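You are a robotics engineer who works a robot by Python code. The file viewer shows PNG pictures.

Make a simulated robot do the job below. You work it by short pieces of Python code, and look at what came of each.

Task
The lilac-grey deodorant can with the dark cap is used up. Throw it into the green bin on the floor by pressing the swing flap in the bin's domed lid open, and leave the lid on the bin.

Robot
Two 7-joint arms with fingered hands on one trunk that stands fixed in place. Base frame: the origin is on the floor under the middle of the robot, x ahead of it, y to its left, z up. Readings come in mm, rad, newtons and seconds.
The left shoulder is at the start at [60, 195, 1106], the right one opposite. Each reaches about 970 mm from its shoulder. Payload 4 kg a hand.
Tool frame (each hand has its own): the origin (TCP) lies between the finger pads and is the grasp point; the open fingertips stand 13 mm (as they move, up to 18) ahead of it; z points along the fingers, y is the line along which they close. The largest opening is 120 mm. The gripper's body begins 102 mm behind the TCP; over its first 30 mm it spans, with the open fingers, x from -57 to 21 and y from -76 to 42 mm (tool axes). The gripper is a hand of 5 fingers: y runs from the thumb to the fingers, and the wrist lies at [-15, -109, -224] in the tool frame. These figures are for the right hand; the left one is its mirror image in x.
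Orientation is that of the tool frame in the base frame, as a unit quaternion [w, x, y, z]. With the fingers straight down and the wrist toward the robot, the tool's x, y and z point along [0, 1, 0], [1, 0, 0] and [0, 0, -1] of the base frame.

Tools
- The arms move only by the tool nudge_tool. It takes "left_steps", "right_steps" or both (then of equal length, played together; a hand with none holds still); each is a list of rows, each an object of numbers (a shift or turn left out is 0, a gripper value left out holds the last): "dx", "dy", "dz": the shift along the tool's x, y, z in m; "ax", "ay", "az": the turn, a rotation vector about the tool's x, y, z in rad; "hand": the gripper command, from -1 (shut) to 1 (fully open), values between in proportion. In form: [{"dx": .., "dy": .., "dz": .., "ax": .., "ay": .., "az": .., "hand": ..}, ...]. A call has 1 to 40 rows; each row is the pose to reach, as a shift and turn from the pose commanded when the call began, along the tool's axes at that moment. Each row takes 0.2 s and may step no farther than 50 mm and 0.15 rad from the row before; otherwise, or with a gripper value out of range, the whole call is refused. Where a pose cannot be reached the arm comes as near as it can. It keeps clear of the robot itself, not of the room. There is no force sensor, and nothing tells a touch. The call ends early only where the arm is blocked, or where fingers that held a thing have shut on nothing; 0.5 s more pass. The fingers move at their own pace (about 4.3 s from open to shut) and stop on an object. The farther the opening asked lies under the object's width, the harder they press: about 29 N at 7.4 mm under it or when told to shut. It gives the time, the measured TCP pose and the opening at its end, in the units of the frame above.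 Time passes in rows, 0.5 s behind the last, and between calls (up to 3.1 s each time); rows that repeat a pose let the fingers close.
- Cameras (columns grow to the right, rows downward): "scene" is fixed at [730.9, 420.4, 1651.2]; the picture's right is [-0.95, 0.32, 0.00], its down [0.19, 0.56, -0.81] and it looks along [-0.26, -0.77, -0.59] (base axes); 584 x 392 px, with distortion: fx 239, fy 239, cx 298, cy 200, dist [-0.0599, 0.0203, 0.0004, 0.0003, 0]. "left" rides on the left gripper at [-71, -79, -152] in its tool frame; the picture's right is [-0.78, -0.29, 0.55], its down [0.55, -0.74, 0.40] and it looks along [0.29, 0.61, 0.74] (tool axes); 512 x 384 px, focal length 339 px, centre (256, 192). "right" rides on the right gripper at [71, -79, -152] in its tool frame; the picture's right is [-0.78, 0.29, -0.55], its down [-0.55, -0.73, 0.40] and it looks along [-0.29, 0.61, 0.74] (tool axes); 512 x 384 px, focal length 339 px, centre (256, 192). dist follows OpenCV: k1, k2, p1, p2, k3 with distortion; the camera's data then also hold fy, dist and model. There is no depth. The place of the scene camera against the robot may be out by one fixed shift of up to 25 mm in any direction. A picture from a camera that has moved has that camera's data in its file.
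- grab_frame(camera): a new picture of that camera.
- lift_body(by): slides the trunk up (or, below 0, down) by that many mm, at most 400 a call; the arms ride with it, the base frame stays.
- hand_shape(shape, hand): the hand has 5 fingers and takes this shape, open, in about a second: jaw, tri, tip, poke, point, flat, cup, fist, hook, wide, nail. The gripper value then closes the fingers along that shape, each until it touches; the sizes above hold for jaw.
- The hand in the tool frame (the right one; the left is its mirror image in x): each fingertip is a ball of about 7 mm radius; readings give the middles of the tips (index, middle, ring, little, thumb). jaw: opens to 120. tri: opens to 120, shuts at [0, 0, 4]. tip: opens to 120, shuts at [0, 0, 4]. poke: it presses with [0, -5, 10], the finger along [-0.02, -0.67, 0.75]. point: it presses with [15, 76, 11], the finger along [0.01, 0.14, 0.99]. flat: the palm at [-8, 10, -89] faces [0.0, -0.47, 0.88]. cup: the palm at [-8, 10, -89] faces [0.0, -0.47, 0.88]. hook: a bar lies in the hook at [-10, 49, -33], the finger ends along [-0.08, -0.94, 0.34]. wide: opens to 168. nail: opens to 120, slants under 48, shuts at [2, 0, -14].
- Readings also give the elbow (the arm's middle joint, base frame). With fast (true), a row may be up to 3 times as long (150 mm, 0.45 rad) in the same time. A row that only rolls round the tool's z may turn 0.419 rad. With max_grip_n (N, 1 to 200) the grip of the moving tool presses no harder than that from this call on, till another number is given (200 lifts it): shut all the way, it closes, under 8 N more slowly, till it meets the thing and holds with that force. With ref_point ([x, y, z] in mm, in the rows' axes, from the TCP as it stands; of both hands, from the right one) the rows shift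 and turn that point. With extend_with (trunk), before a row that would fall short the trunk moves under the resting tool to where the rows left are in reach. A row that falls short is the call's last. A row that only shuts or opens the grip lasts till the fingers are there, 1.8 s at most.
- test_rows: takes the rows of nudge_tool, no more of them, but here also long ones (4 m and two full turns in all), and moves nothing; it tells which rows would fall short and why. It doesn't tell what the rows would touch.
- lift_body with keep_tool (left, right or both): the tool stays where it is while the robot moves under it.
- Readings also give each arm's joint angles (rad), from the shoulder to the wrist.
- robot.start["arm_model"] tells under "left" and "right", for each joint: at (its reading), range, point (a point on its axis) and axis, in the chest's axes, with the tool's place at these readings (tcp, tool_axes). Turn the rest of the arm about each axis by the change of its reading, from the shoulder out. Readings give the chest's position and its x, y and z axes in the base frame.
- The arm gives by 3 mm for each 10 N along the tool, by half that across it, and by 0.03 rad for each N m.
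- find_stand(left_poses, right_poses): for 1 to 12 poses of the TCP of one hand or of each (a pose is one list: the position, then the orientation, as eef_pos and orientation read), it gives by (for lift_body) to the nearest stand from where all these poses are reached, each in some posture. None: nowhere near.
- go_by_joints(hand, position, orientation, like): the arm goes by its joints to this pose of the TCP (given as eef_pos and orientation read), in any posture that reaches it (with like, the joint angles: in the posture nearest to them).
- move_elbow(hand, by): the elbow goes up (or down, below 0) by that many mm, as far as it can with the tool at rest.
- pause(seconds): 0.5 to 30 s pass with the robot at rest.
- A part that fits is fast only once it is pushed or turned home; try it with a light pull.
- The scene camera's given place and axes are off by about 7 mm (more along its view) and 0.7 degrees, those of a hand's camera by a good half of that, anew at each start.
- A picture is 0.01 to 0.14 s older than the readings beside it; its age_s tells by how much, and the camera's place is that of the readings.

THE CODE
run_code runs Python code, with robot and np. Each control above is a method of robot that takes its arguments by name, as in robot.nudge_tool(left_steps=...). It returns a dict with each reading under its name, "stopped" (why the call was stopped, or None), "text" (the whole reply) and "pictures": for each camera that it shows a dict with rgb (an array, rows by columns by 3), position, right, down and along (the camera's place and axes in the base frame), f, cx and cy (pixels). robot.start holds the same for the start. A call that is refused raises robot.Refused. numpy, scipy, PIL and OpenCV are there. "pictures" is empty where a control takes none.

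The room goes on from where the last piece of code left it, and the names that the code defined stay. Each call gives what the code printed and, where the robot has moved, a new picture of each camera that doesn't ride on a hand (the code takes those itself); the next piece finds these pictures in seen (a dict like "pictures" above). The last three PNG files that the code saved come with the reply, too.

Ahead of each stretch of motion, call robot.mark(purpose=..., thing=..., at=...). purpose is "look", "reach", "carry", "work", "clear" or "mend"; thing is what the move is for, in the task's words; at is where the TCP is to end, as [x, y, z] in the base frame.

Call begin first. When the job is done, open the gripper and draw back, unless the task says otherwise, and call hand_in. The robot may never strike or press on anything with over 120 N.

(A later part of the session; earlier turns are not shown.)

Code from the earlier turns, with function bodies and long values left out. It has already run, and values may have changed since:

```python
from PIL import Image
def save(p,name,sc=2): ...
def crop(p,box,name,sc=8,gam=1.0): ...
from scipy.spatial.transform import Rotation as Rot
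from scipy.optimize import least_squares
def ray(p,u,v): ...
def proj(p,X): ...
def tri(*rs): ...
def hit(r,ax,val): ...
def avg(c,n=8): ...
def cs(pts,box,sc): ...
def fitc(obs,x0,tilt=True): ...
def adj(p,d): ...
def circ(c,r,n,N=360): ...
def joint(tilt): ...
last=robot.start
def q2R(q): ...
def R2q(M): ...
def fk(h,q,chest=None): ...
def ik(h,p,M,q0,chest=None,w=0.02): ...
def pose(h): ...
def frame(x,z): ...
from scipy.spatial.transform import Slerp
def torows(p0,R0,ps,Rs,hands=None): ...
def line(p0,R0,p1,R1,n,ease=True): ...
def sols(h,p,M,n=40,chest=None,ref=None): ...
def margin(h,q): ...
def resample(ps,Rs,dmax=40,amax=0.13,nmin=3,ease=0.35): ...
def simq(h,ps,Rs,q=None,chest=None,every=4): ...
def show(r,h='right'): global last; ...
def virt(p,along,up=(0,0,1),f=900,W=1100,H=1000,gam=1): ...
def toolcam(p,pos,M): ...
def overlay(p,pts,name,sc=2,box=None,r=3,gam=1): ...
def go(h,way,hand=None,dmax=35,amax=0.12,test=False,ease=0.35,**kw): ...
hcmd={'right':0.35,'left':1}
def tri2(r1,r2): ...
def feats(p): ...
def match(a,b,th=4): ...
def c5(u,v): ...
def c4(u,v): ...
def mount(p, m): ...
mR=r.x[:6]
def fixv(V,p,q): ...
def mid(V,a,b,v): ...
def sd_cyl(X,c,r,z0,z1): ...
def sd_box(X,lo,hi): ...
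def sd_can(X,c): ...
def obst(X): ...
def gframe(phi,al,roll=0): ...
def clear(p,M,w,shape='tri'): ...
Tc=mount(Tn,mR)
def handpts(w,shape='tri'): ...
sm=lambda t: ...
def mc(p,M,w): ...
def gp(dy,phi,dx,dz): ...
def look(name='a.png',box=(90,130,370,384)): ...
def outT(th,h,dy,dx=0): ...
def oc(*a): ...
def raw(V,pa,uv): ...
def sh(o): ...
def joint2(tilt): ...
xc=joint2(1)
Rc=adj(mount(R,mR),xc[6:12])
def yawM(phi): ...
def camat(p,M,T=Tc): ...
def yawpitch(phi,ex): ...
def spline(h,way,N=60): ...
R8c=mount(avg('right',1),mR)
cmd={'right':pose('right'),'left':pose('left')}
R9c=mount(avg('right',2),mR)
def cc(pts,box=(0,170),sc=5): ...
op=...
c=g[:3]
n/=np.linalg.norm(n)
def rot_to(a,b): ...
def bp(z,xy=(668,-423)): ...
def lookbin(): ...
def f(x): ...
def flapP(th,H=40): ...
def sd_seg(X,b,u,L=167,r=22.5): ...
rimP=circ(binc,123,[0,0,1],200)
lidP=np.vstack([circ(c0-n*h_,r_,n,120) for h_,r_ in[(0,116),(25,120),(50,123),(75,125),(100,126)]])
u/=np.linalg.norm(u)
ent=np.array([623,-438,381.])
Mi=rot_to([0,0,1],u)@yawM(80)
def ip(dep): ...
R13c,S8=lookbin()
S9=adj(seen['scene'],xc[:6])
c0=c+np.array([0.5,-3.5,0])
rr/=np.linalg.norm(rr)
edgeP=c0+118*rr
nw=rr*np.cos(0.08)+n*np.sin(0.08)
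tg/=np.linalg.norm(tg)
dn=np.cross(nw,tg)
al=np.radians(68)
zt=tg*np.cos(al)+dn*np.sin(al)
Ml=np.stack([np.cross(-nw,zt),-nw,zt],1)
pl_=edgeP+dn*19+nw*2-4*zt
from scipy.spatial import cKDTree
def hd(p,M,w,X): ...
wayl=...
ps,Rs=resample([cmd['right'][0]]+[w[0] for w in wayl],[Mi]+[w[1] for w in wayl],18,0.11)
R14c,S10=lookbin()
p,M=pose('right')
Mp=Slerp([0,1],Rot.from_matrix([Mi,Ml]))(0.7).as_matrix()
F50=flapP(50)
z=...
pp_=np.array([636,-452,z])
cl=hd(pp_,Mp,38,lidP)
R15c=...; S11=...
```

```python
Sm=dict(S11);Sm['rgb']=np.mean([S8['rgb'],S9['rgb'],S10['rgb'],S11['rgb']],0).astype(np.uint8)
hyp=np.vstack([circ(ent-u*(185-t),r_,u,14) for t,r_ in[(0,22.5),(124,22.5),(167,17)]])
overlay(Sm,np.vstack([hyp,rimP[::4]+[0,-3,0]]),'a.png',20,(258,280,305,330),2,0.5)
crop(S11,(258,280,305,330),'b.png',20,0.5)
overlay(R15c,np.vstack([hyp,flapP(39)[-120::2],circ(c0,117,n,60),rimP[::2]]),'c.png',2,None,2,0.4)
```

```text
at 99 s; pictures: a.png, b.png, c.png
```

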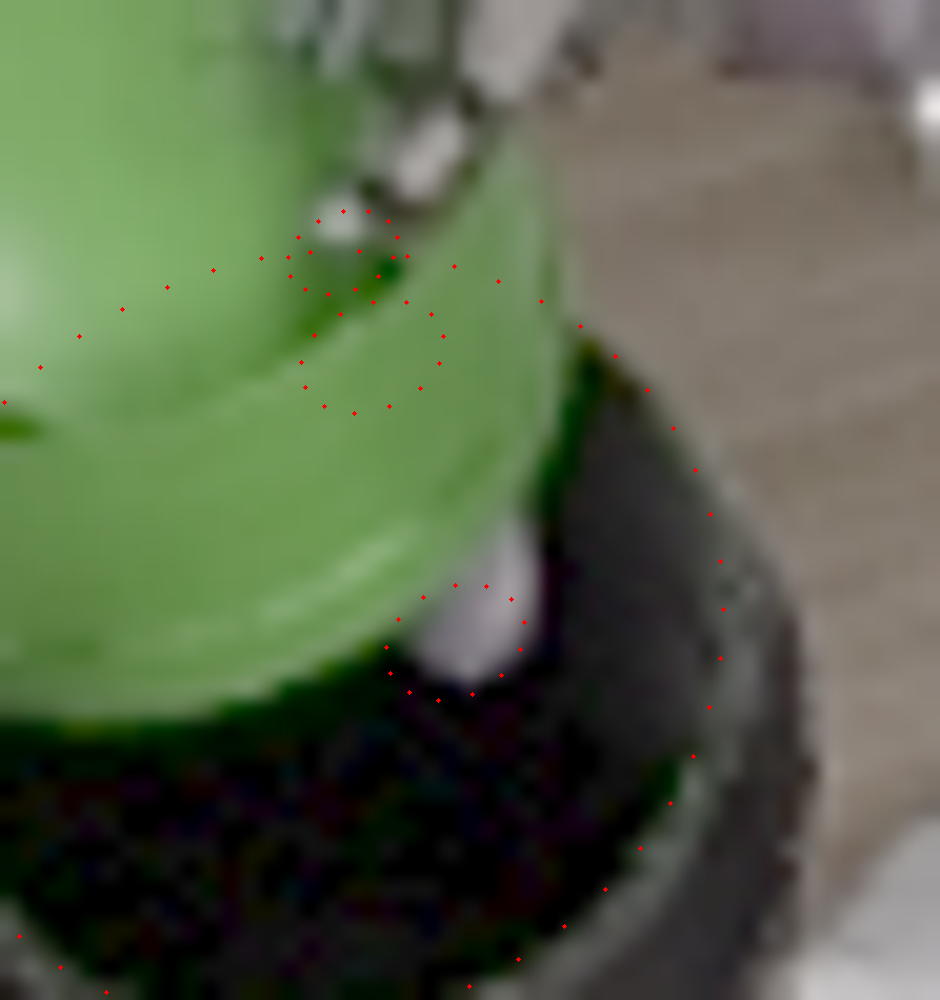

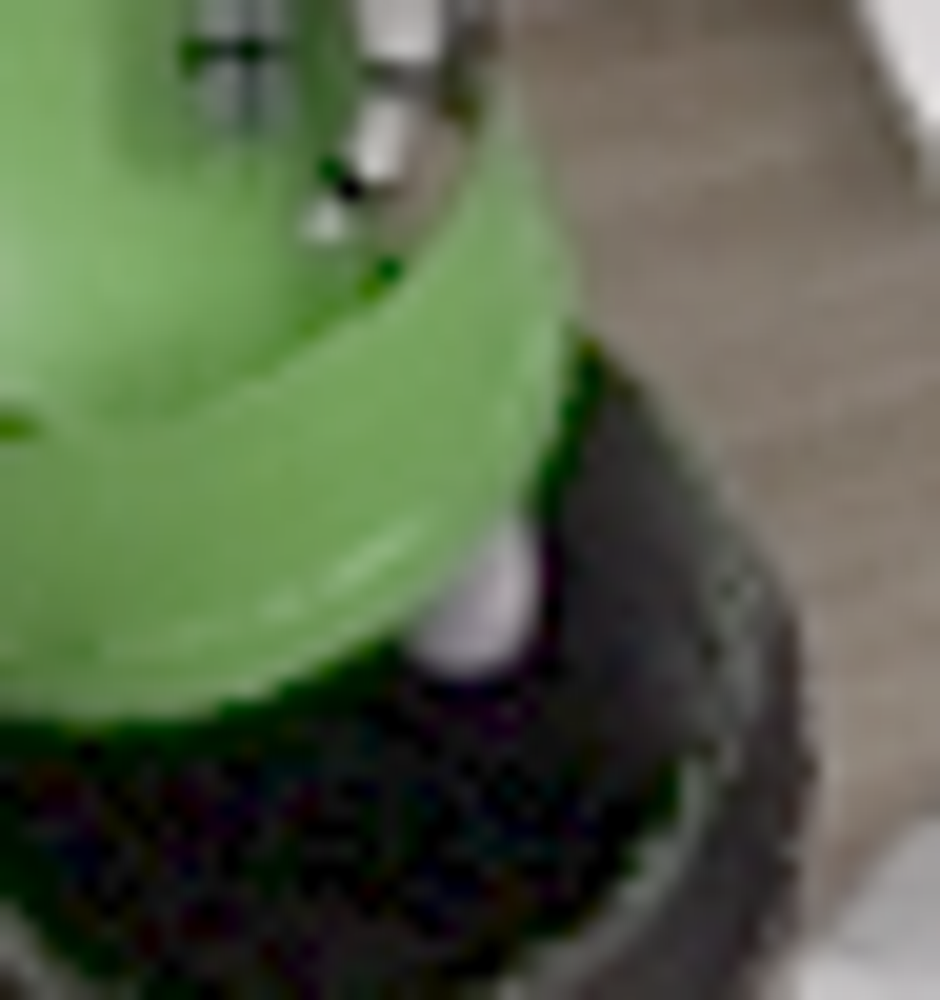

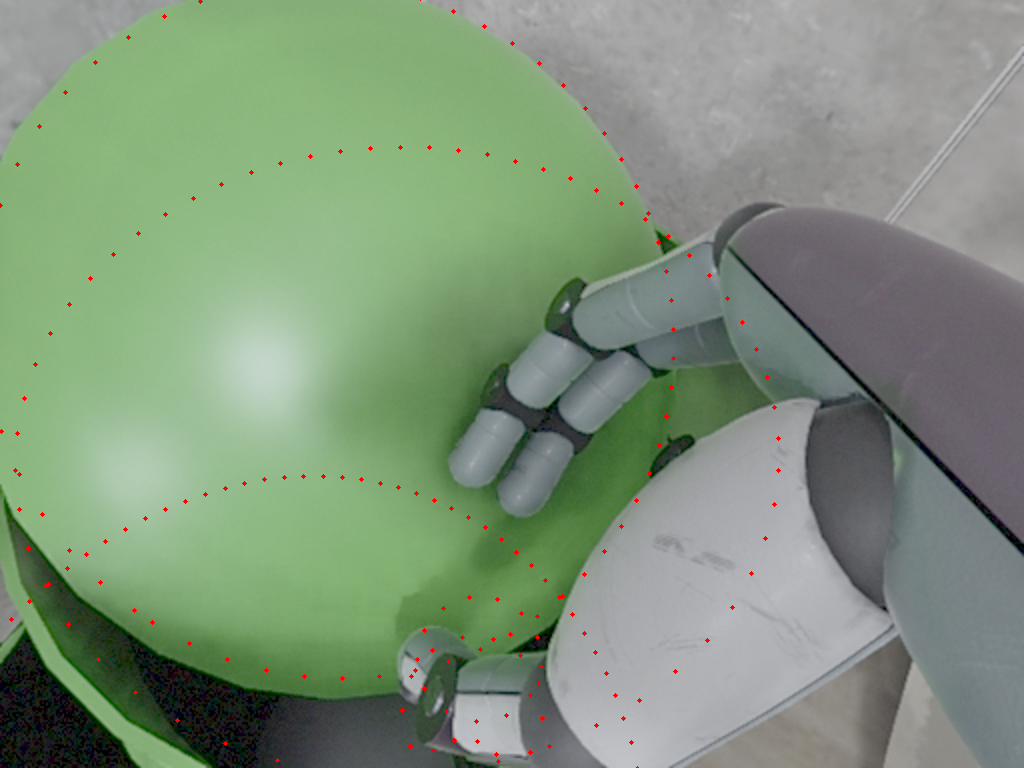

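```python
o,d=ray(Rc,50+346/7,195+500/7);t=(np.array([649,-331])-o[:2])@d[:2]/(d[:2]@d[:2]);print('liner floor',o+t*d)
pts=np.vstack([flapP(35)[-120::3],circ(c0,117,n,60),circ(c0-100*n,130,n,60),rimP[::4],np.linspace([596,-420,150],[590,-445,320],15)])
ims=[];Tc['rgb']=R15c['rgb']
cand=[([590,-400,480],yawpitch(100,52)),([570,-380,490],yawpitch(90,45)),([600,-340,480],yawpitch(70,50)),([560,-400,480],yawpitch(100,40))]
for p_,M_ in cand:
    cm=camat(p_,M_);cm['rgb']=R15c['rgb'];print(cm['position'],ik('right',np.array(p_,float),M_,np.array(last['right_joint angles'])));overlay(cm,pts,'a.png',1,None,1);ims.append(np.array(Image.open('a.png')))
Image.fromarray(np.vstack([np.hstack(ims[:2]),np.hstack(ims[2:])])).save('a.png')
```

```text
liner floor [ 649.625 -326.867   32.014]
[ 628.544 -314.012  632.701] (array([ 0.439,  1.216,  0.102,  1.354,  1.353, -0.826, -0.761]), np.float64(0.00031493250772775147))
[ 603.887 -302.011  648.009] (array([ 0.382,  1.184,  0.072,  1.494,  1.302, -0.883, -0.398]), np.float64(0.00018516087823911706))
[ 671.336 -282.97   634.454] (array([ 0.43 ,  1.371,  0.306,  1.135,  1.558, -1.216, -0.55 ]), np.float64(0.0002719297332123739))
[ 566.14  -319.726  640.361] (array([ 0.371,  1.17 , -0.028,  1.613,  0.969, -0.763, -0.144]), np.float64(0.0001477573819262202))
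at 99 s; pictures: a.png
```

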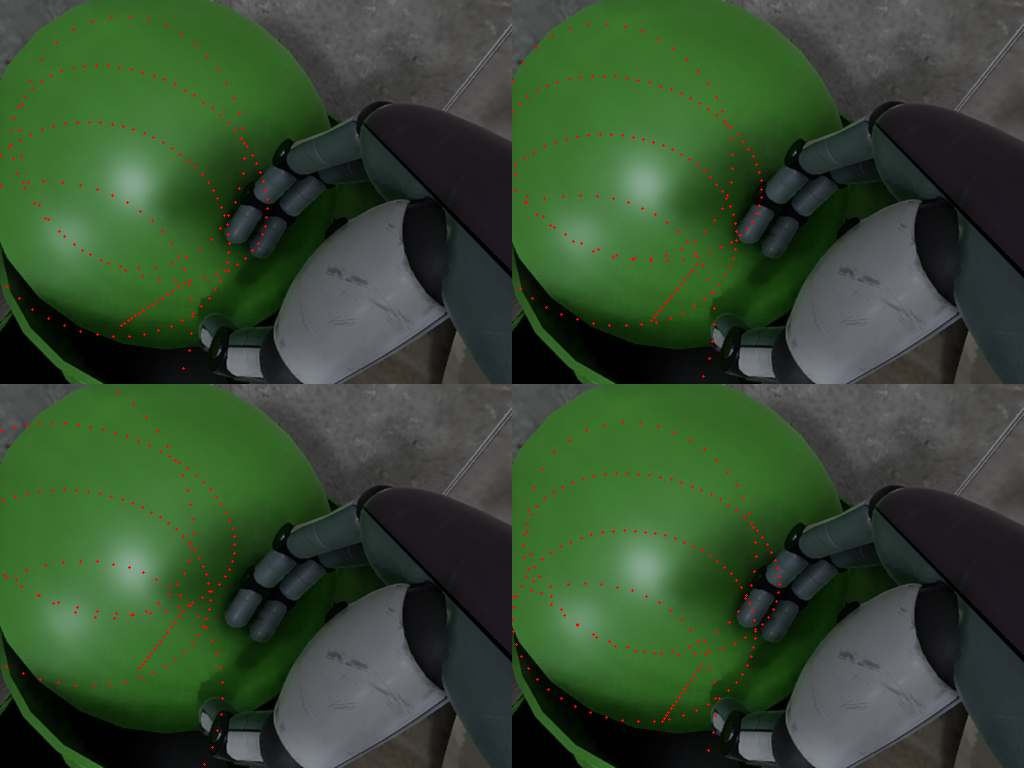

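```python
robot.mark(purpose='look',thing='lilac-grey deodorant can',at=[592,-470,452])
go('right',spline('right',[([622,-455,415],Mp),([592,-470,452],yawpitch(102,42))]),dmax=25)
R16c,S12=lookbin();crop(R16c,(40,170,320,384),'b.png',4,0.5)
```

```text
stopped None t 100.7
right [591.2, -471.3, 450.8] [-0.006, 0.983, 0.145, 0.111] open 38.3 q [0.417, 1.262, -0.134, 1.321, 1.108, -0.548, -0.384] elb [375.3, -355.3, 998.7]
chest [-2.8, -3.5, 981.1]
at 101 s; pictures: scene, right.png, a.png, b.png
```

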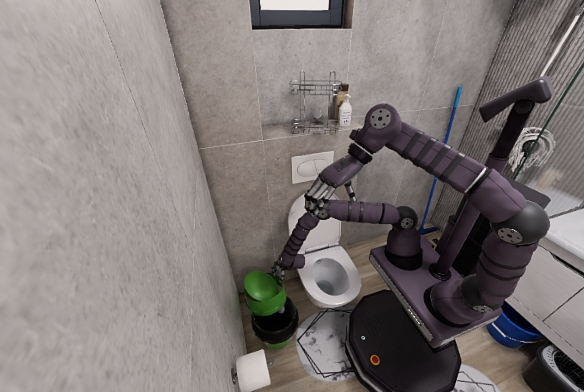

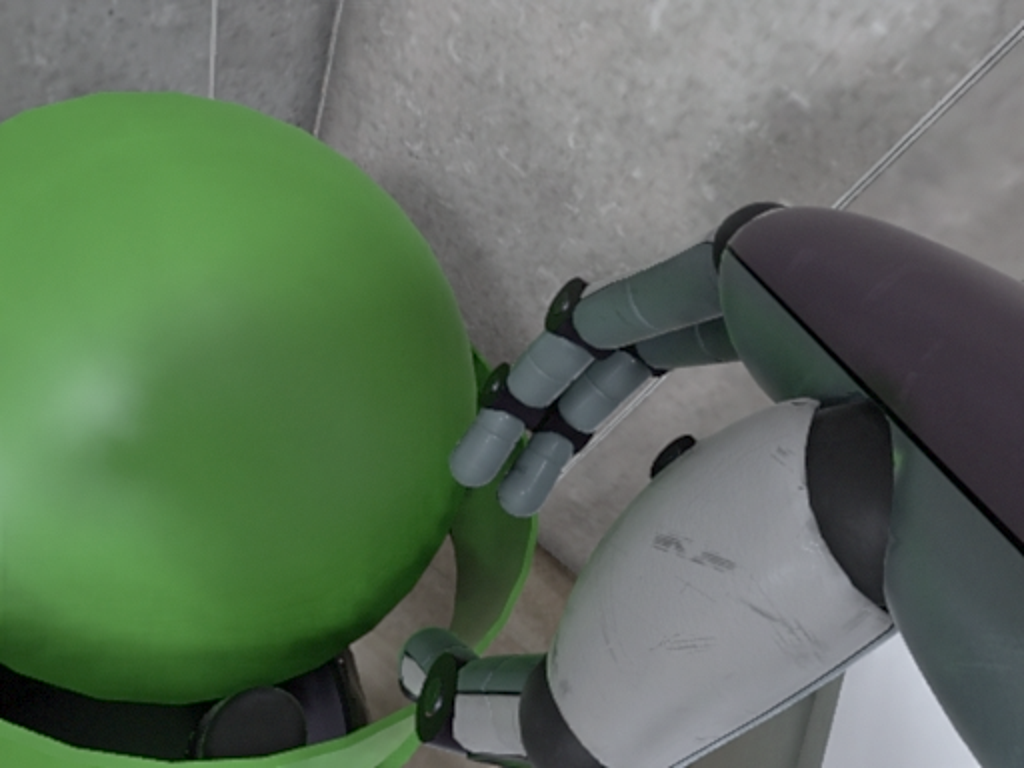

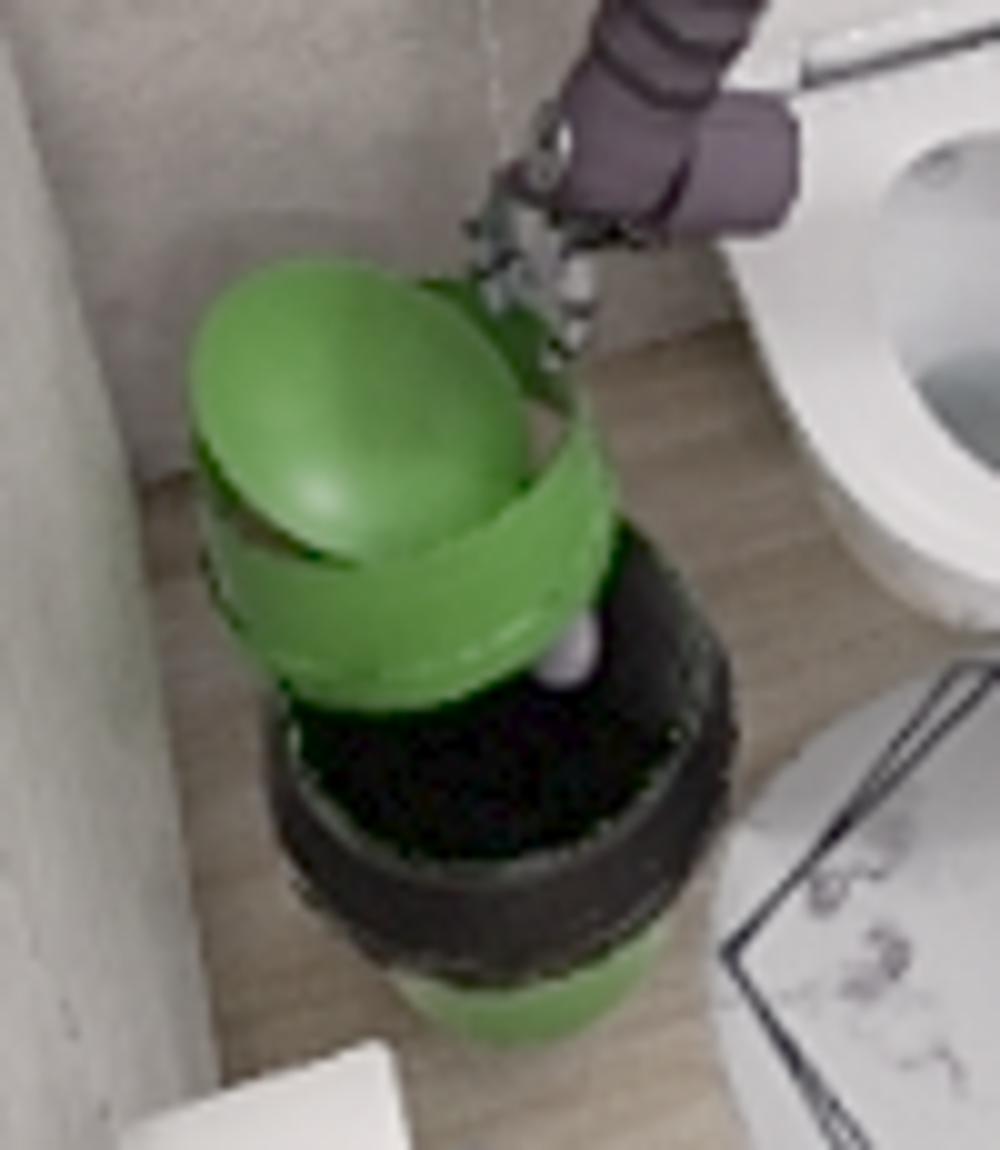

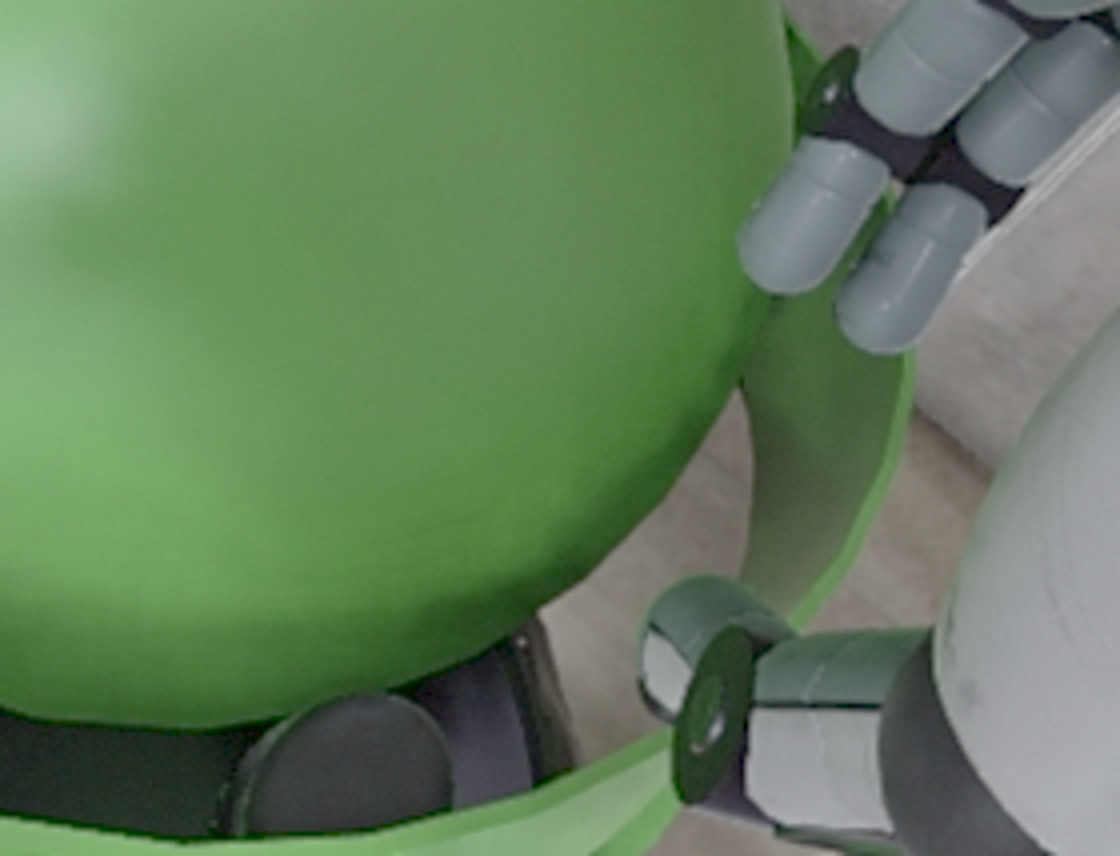

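```python
cp=cc([(243,830),(255,775),(290,722),(340,695),(385,695),(430,720),(452,765),(450,805)],(40,170),4)
rs=[ray(R16c,*q) for q in cp]
for r_ in(16,17.3):
  def f(x): return [np.linalg.norm(o+d*((x-o)[2])/d[2]-x)-r_ for o,d in rs]
  r=least_squares(f,[600,-420,340]);print(r_,r.x,r.fun)
print(R16c['position'])
print('flap edge near',hit(ray(R16c,40+340/4,170+705/4),2,332))
E=flapP(32)[-120:];uv=proj(R16c,E);i=np.argmin(np.linalg.norm(uv-[125,346],axis=1));print(E[i],uv[i])
print([hit(ray(S11,258+472/20,280+625/20),2,z) for z in(160,170,180,200)])
overlay(R16c,np.vstack([flapP(32)[-120::2],circ(c0,117,n,90),rimP[::2]+[0,-3,0],circ(c0-100*n,128,n,60)]),'c.png',2,None,2,0.5)
```

```text
16 [ 603.514 -419.829  349.454] [ 0.246 -0.311  0.026  0.083 -0.078  0.079  0.135 -0.194]
17.3 [ 603.881 -422.379  328.123] [ 0.266 -0.336  0.028  0.089 -0.085  0.086  0.146 -0.21 ]
[ 598.992 -388.443  611.982]
flap edge near [ 616.2 -431.2  332. ]
[ 619.732 -431.931  326.774] [121.636 343.409]
[array([ 595.4, -419. ,  160. ]), array([ 596.4, -413.4,  170. ]), array([ 597.4, -407.8,  180. ]), array([ 599.3, -396.6,  200. ])]
at 101 s; pictures: c.png
```

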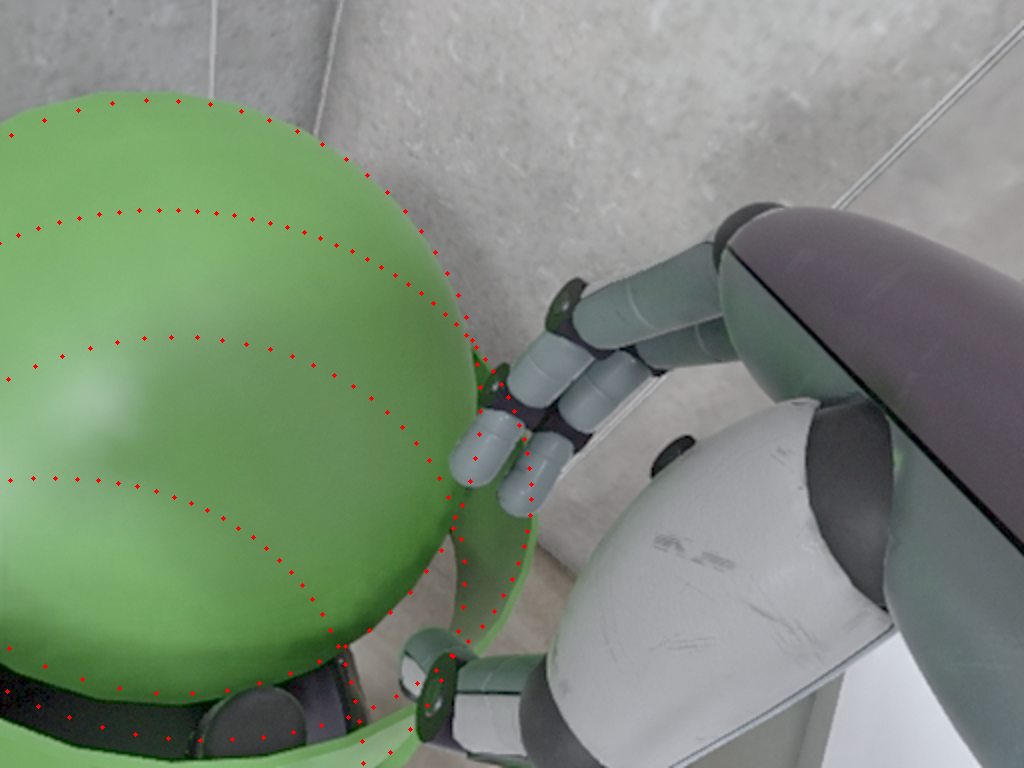

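```python
def drift(p,t,now=104): return adj(p,np.r_[0.05*(now-t),-0.27*(now-t),0,0,0,0])
op2=[(drift(R16c,101),cc([(5,722),(80,747),(170,760),(260,755),(340,737),(410,706),(480,643),(512,595),(530,545)],(0,0),2)),
(drift(R15c,98),cc([(8,510),(30,595),(65,660),(130,720),(200,762)],(0,0),2)),(drift(R14c,95),cc([(520,263),(560,270),(700,375),(712,425)],(0,0),2)),
(drift(R9c,80),op[0][1]),(drift(R8c,78),op[1][1])]
O2=fitc(op2,[683,-500,369,117]);print(O2)
g=O2[0];c1=g[:3];n1=np.array([g[4],g[5],1]);n1/=np.linalg.norm(n1)
rr=np.array([-0.36,0.93,0]);rr-=n1*(rr@n1);rr/=np.linalg.norm(rr);edgeP=c1+(g[3]+1)*rr;print('edge',edgeP)
pl_=edgeP+dn*19+nw*2-4*zt;print(pl_)
```

```text
(array([ 681.54, -497.33,  374.4 ,  117.07,    0.05,   -0.21]), np.float64(2.0))
edge [ 639.188 -389.915  399.075]
[ 635.653 -385.124  384.77 ]
at 101 s; pictures: none, as the robot has not moved
```

```python
pl_=np.array([636,-384,381.])
robot.mark(purpose='mend',thing="the bin's domed lid",at=[float(v) for v in pl_])
go('right',spline('right',[(pl_-dn*58+[-6,-8,0],Ml),(pl_-dn*28,Ml),(pl_,Ml)]),hand=-0.45,dmax=22,ease=0.5)
R17c,S13=lookbin()
```

```text
stopped None t 104.0
right [636.2, -385.0, 381.2] [-0.157, 0.961, 0.159, 0.163] open 34.6 q [0.497, 1.459, -0.054, 1.03, 1.342, -0.239, -0.627] elb [370.0, -355.1, 921.6]
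chest [-0.9, -3.1, 977.9]
at 105 s; pictures: scene, right.png, a.png
```

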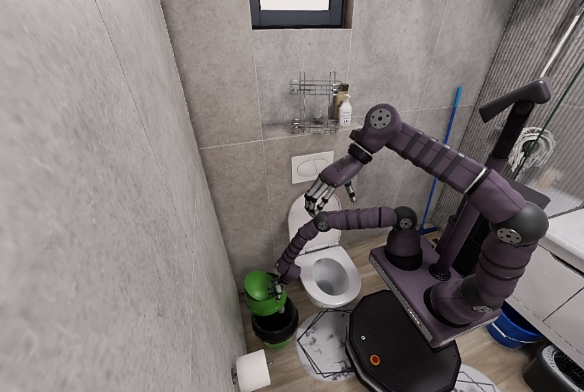

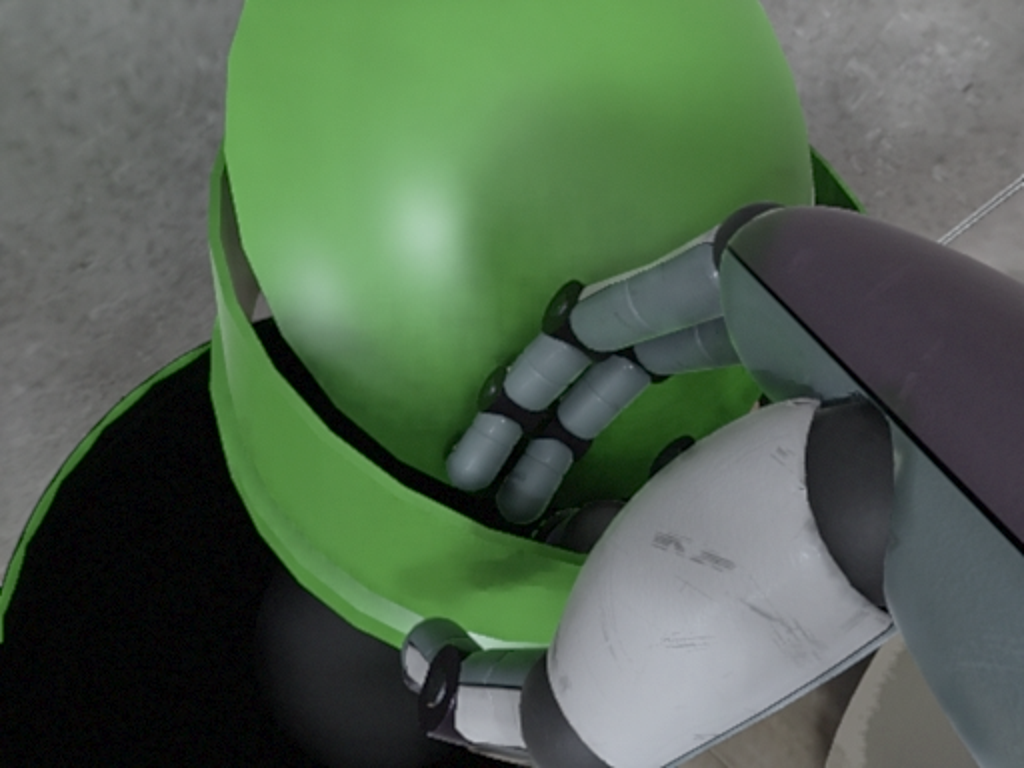

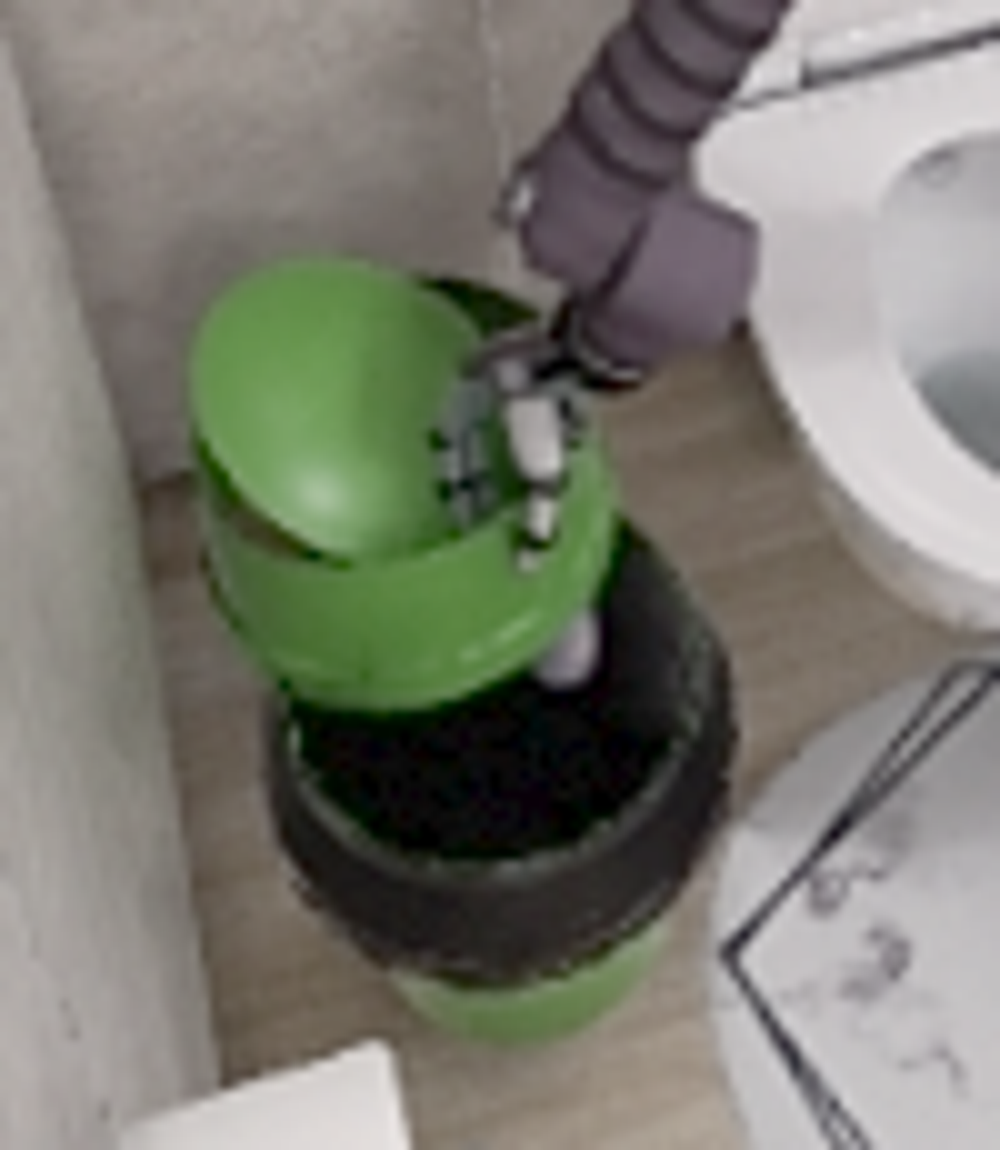

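```python
o17=(R17c,cc([(225,150),(222,230),(245,315),(280,372),(330,428),(405,484),(490,527),(580,553),(812,149),(862,210)],(0,0),2))
O3=fitc(op2[:3]+[o17],[683,-500,369,117]);print(O3)
g=O3[0];c1=g[:3];n1=np.array([g[4],g[5],1]);n1/=np.linalg.norm(n1)
rr=np.array([-0.36,0.93,0]);rr-=n1*(rr@n1);rr/=np.linalg.norm(rr);edgeP=c1+(g[3]+1)*rr;p,M=pose('right');et=M.T@(edgeP-p);print('edge',edgeP,'in tool',et)
if abs(et[1])<7 and et[2]<-7:
    show(robot.nudge_tool(right_steps=[{'hand':-1}],max_grip_n=29));hcmd['right']=-1;print(last['right_fingertips'])
    R18c=mount(avg('right',1),mR);S14=avg('scene',1)
    go('right',[(pl_+[-2,10,14],Ml)],dmax=5);print(last['right_fingertips'])
    R19c,S15=lookbin();crop(R18c,(0,0,512,384),'b.png',2,0.7);crop(R19c,(0,0,512,384),'right.png',2,0.7)
    crop({'rgb':np.hstack([s['rgb'][255:360,235:310] for s in(S13,S14,S15)])},(0,0,225,105),'a.png',8,0.6)
```

```text
(array([ 684.31, -500.61,  363.47,  122.61,    0.02,   -0.18]), np.float64(0.8))
edge [ 639.436 -387.415  384.743] in tool [ 3.573  2.443 -3.181]
at 105 s; pictures: none, as the robot has not moved
```

```python
pl_=pl_+dn*10
go('right',[(pl_,Ml)],hand=-0.6,dmax=8)
show(robot.nudge_tool(right_steps=[{'hand':-1}],max_grip_n=29));hcmd['right']=-1;print(last['right_fingertips'])
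R18c=mount(avg('right',1),mR);S14=avg('scene',1)
go('right',[(pl_+[-2,10,14],Ml)],dmax=5);print(last['right_fingertips'])
R19c,S15=lookbin();crop(R18c,(0,0,512,384),'b.png',2,0.7);crop(R19c,(0,0,512,384),'right.png',2,0.7)
crop({'rgb':np.hstack([s['rgb'][255:360,235:310] for s in(S13,S14,S15)])},(0,0,225,105),'a.png',8,0.6)
```

```text
stopped None t 109.2
right [635.7, -382.0, 371.8] [-0.156, 0.961, 0.159, 0.163] open 23.2 q [0.499, 1.484, -0.054, 1.007, 1.33, -0.241, -0.614] elb [368.2, -352.4, 912.9]
chest [-0.9, -3.1, 977.9]
stopped None t 111.7
right [635.9, -382.0, 371.5] [-0.156, 0.961, 0.159, 0.163] open 1.7 q [0.499, 1.485, -0.054, 1.005, 1.326, -0.241, -0.611] elb [368.2, -352.4, 912.9]
chest [-0.8, -3.1, 977.9]
[[8.0, 9.6, 5.1], [-9.2, 10.2, 4.2], [-23.3, -6.9, -77.4], [-37.7, -7.9, -84.4], [0.0, -4.7, 3.1]]
stopped None t 113.4
right [631.7, -372.5, 383.3] [-0.157, 0.961, 0.16, 0.162] open 0.0 q [0.476, 1.44, -0.04, 1.087, 1.246, -0.274, -0.518] elb [374.6, -351.3, 927.5]
chest [-0.5, -3.2, 977.9]
[[13.4, 6.6, 4.1], [-8.8, 12.2, 5.0], [-24.2, -6.3, -79.6], [-37.9, -6.9, -84.3], [0.0, -4.7, 3.1]]
at 114 s; pictures: scene, b.png, right.png, a.png
```

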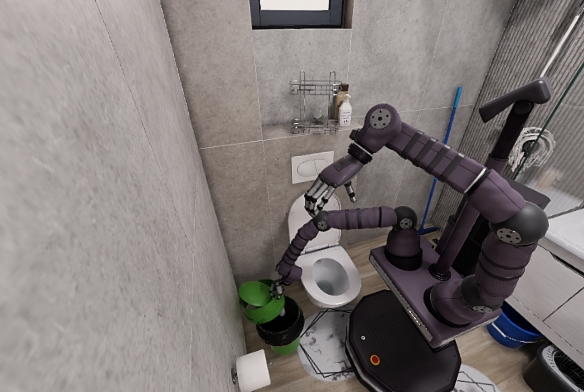

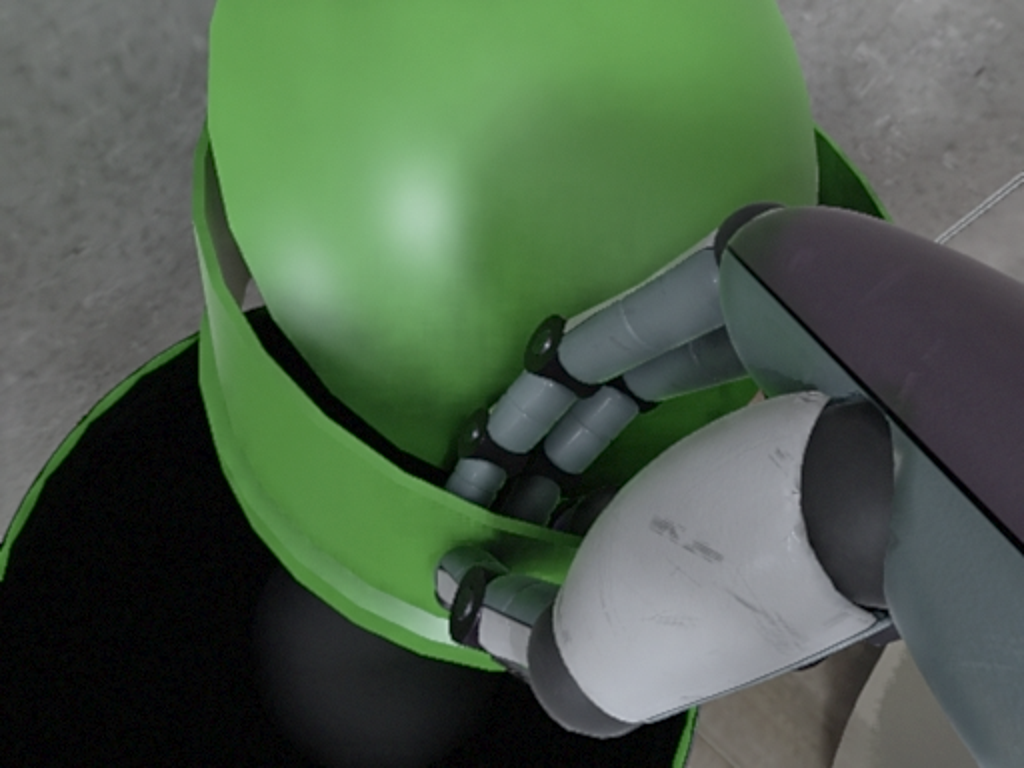

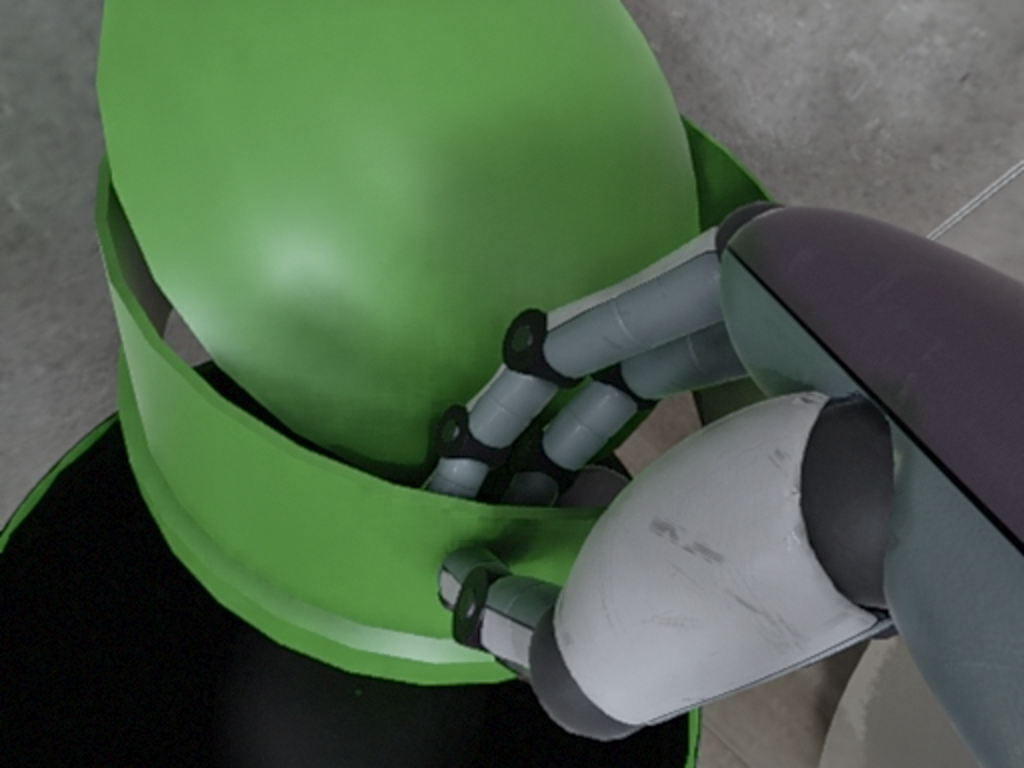

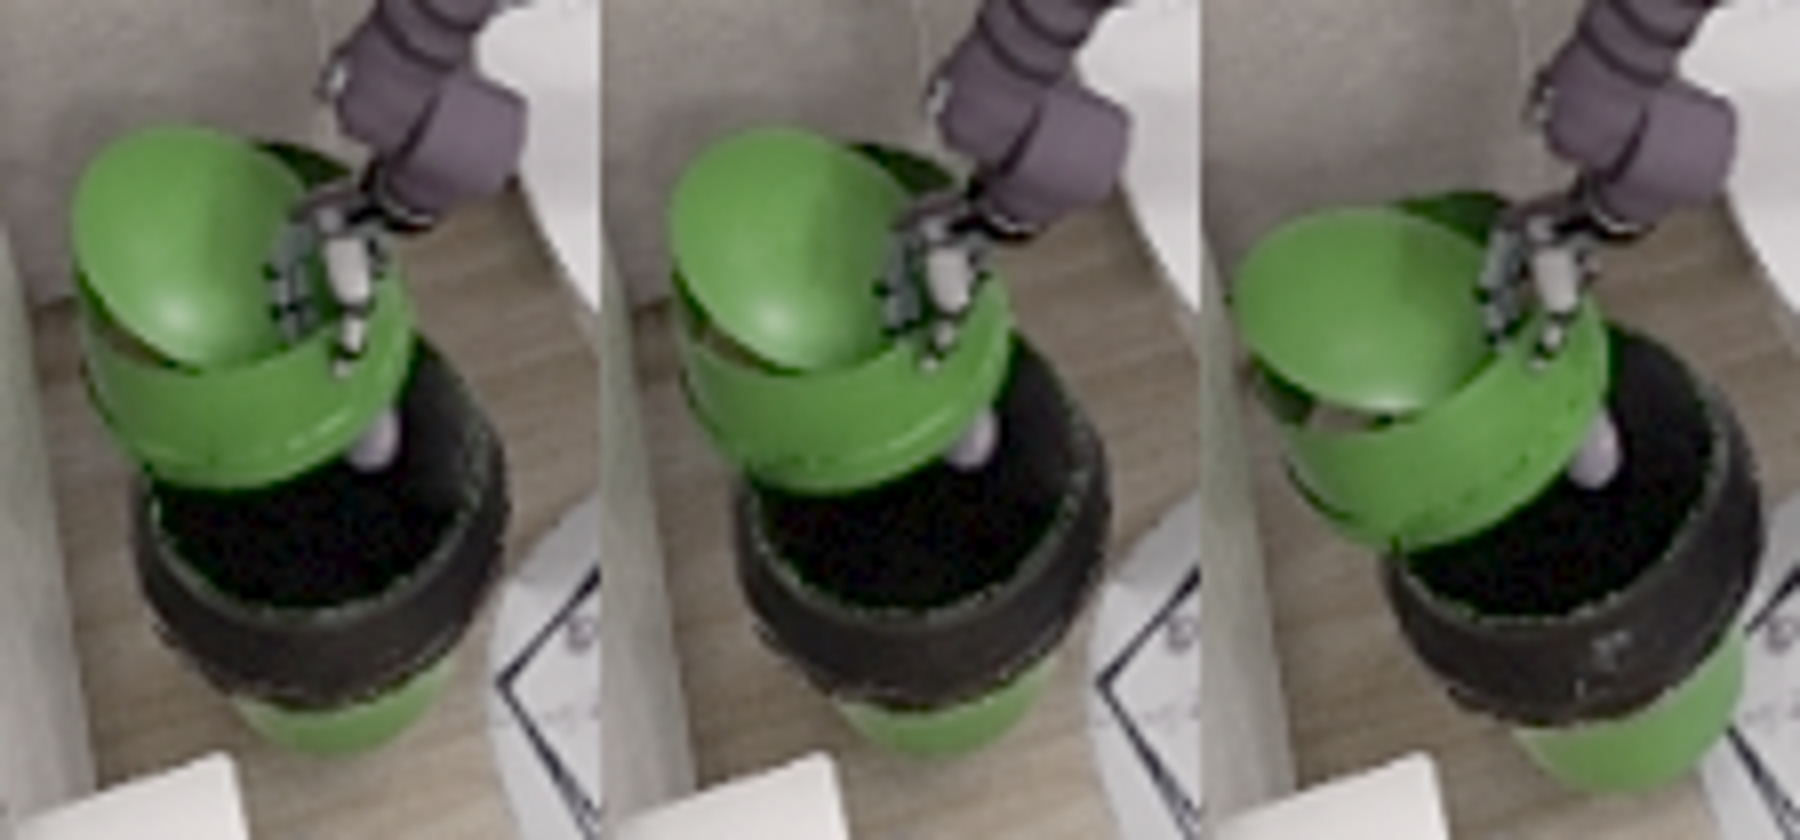

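```python
R20c,S16=lookbin();crop(S16,(230,265,315,362),'a.png',12,0.55);crop(R20c,(0,0,512,384),'right.png',2,0.5);crop(S13,(230,265,315,362),'b.png',12,0.55)
```

```text
at 117 s; pictures: a.png, right.png, b.png
```

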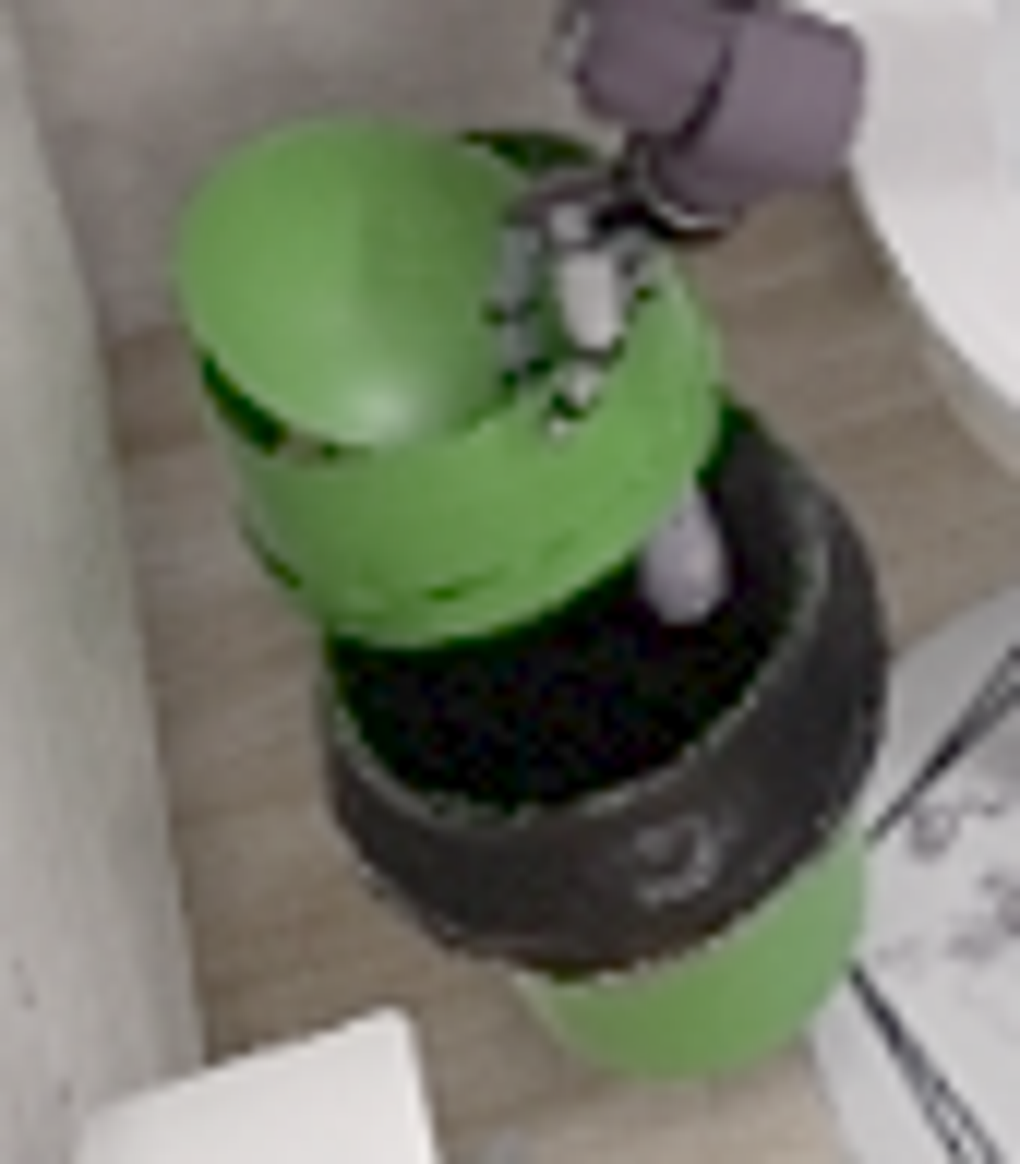

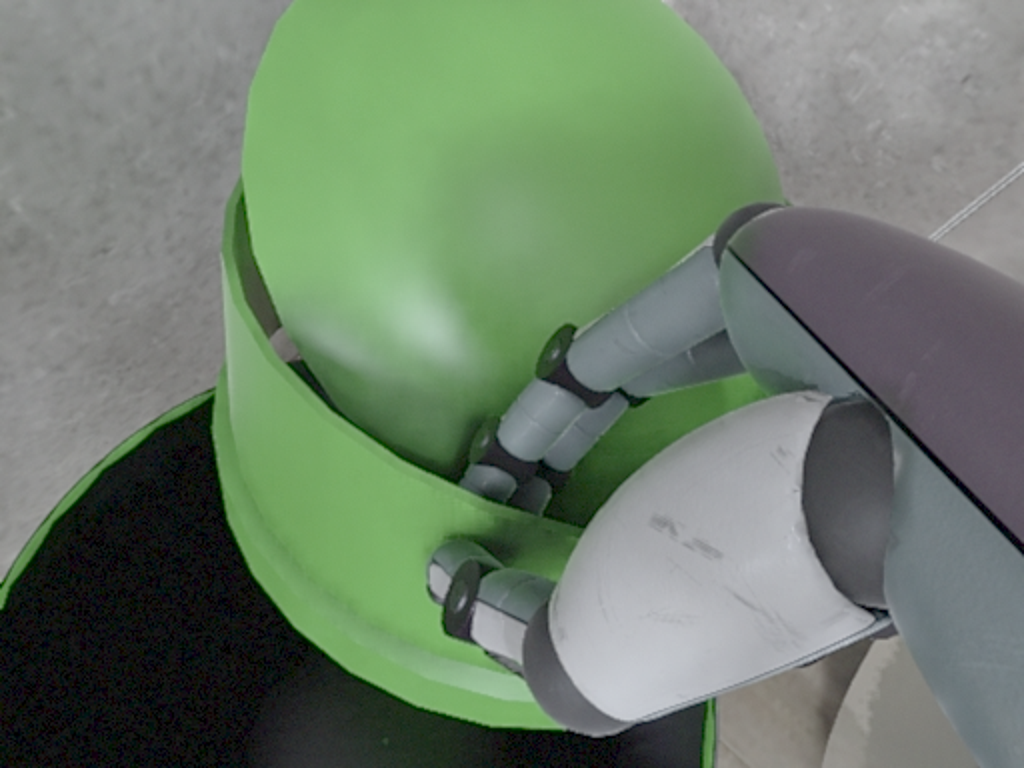

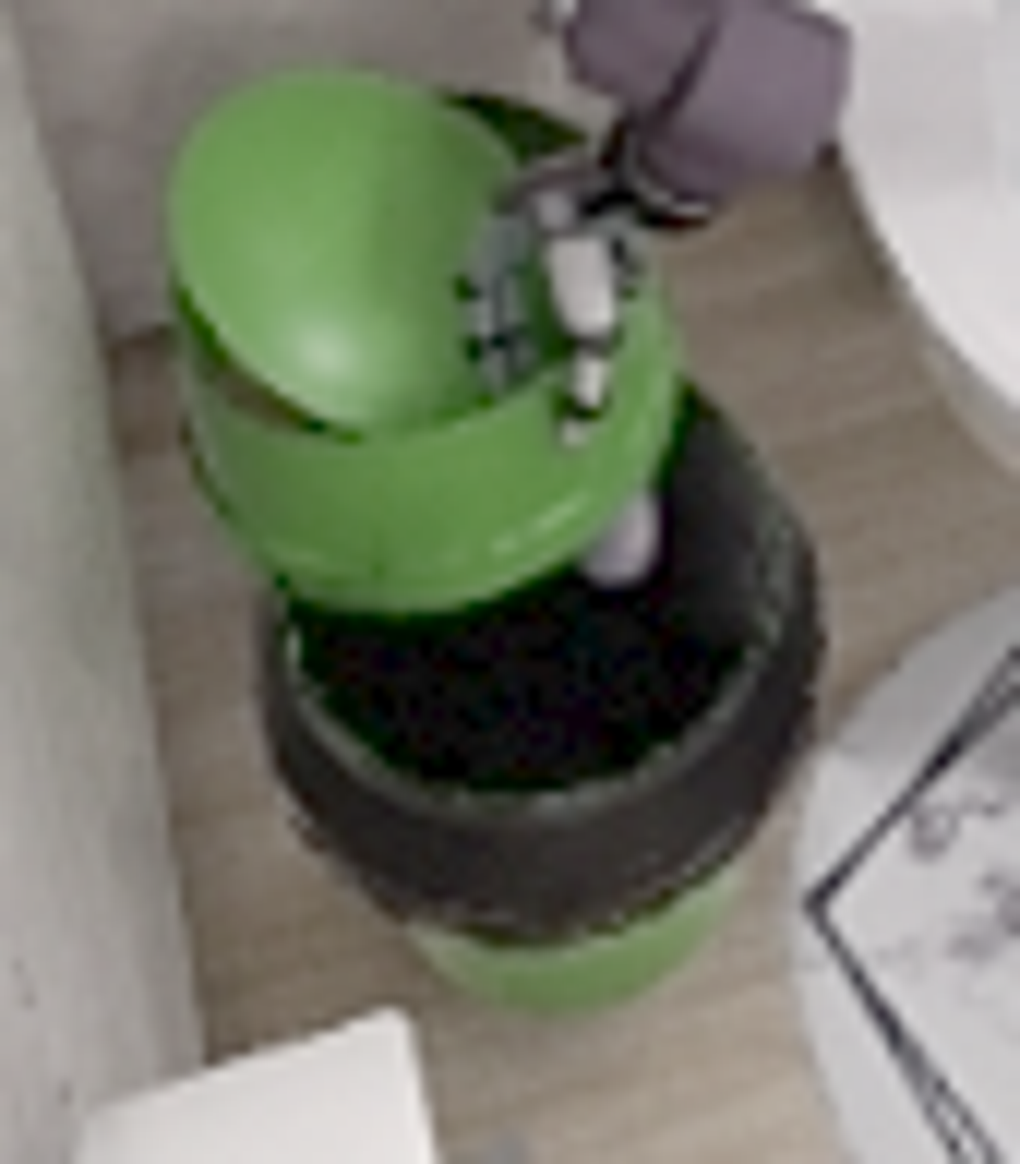

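```python
bx=(230,265)
bo=[hit(ray(S13,*q),2,3)[:2] for q in cc([(440,960),(500,1003),(565,1015),(640,1000),(700,950),(740,880)],bx,12)];print([round(np.linalg.norm(b-[654.5,-360])) for b in bo])
rb=np.mean([np.linalg.norm(b-[654.5,-360]) for b in bo])
b0=np.array([654.5,-360,0.])
model=dict(rim=(np.array([0,0,300.]),122.5,np.array([0,0,1.])),bot=(np.array([0,0,3.]),rb,np.array([0,0,1.])),op=(np.array([683.5,-500,366])-b0,121,np.array([0.02,-0.18,1])/1.016))
def fitbin(obs,x0=np.zeros(6)):
    rs=[(k,ray(p,*q),w) for k,p,pts,w in obs for q in pts]
    def f(x):
        Rm=Rot.from_rotvec(x[3:]).as_matrix();out=[]
        for k,(o,d),w in rs:
            c_,r_,n_=model[k];c_=b0+x[:3]+Rm@c_;n_=Rm@n_;out.append(w*(np.linalg.norm(o+d*((c_-o)@n_)/(d@n_)-c_)-r_))
        return out
    r=least_squares(f,x0,x_scale=[1,1,1,.003,.003,.003]);Rm=Rot.from_rotvec(r.x[3:]).as_matrix();cb=b0+r.x[:3];E=circ(cb,rb,Rm[:,2])
    print('bottom centre',cb,'axis',Rm[:,2],'rot deg',np.degrees(r.x[3:]),'rms',np.sqrt(np.mean(r.fun**2)),'lowest',E[E[:,2].argmin()]);return cb,Rm
cb,Rb=fitbin([('bot',S16,cc([(550,1020),(610,1065),(690,1082),(770,1055),(830,990),(865,910)],bx,12),1),
('rim',S16,cc([(335,690),(380,765),(450,808),(540,817),(650,785),(750,705),(815,590)],bx,12),1),
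('rim',R20c,cc([(205,400),(150,428),(90,478),(40,535),(5,595),(710,710),(708,760)],(0,0),2),1),
('op',R20c,cc([(240,185),(232,240),(250,315),(285,365),(335,415),(400,460),(480,497),(580,527)],(0,0),2),1)])
pb=Rb.T@(pose('right')[0]-cb);print('tcp in bin frame',pb,'at grasp',np.array([635.9,-382,371.5])-b0)
```

```text
[93, 96, 99, 104, 104, 106]
bottom centre [ 595.258 -298.379   13.472] axis [ 0.149 -0.132  0.98 ] rot deg [7.667 8.524 1.061] rms 3.0261128870480256 lowest [ 668.605 -363.961   -6.481]
tcp in bin frame [-20.256 -24.093 377.629] at grasp [-18.6 -22.  371.5]
at 117 s; pictures: none, as the robot has not moved
```

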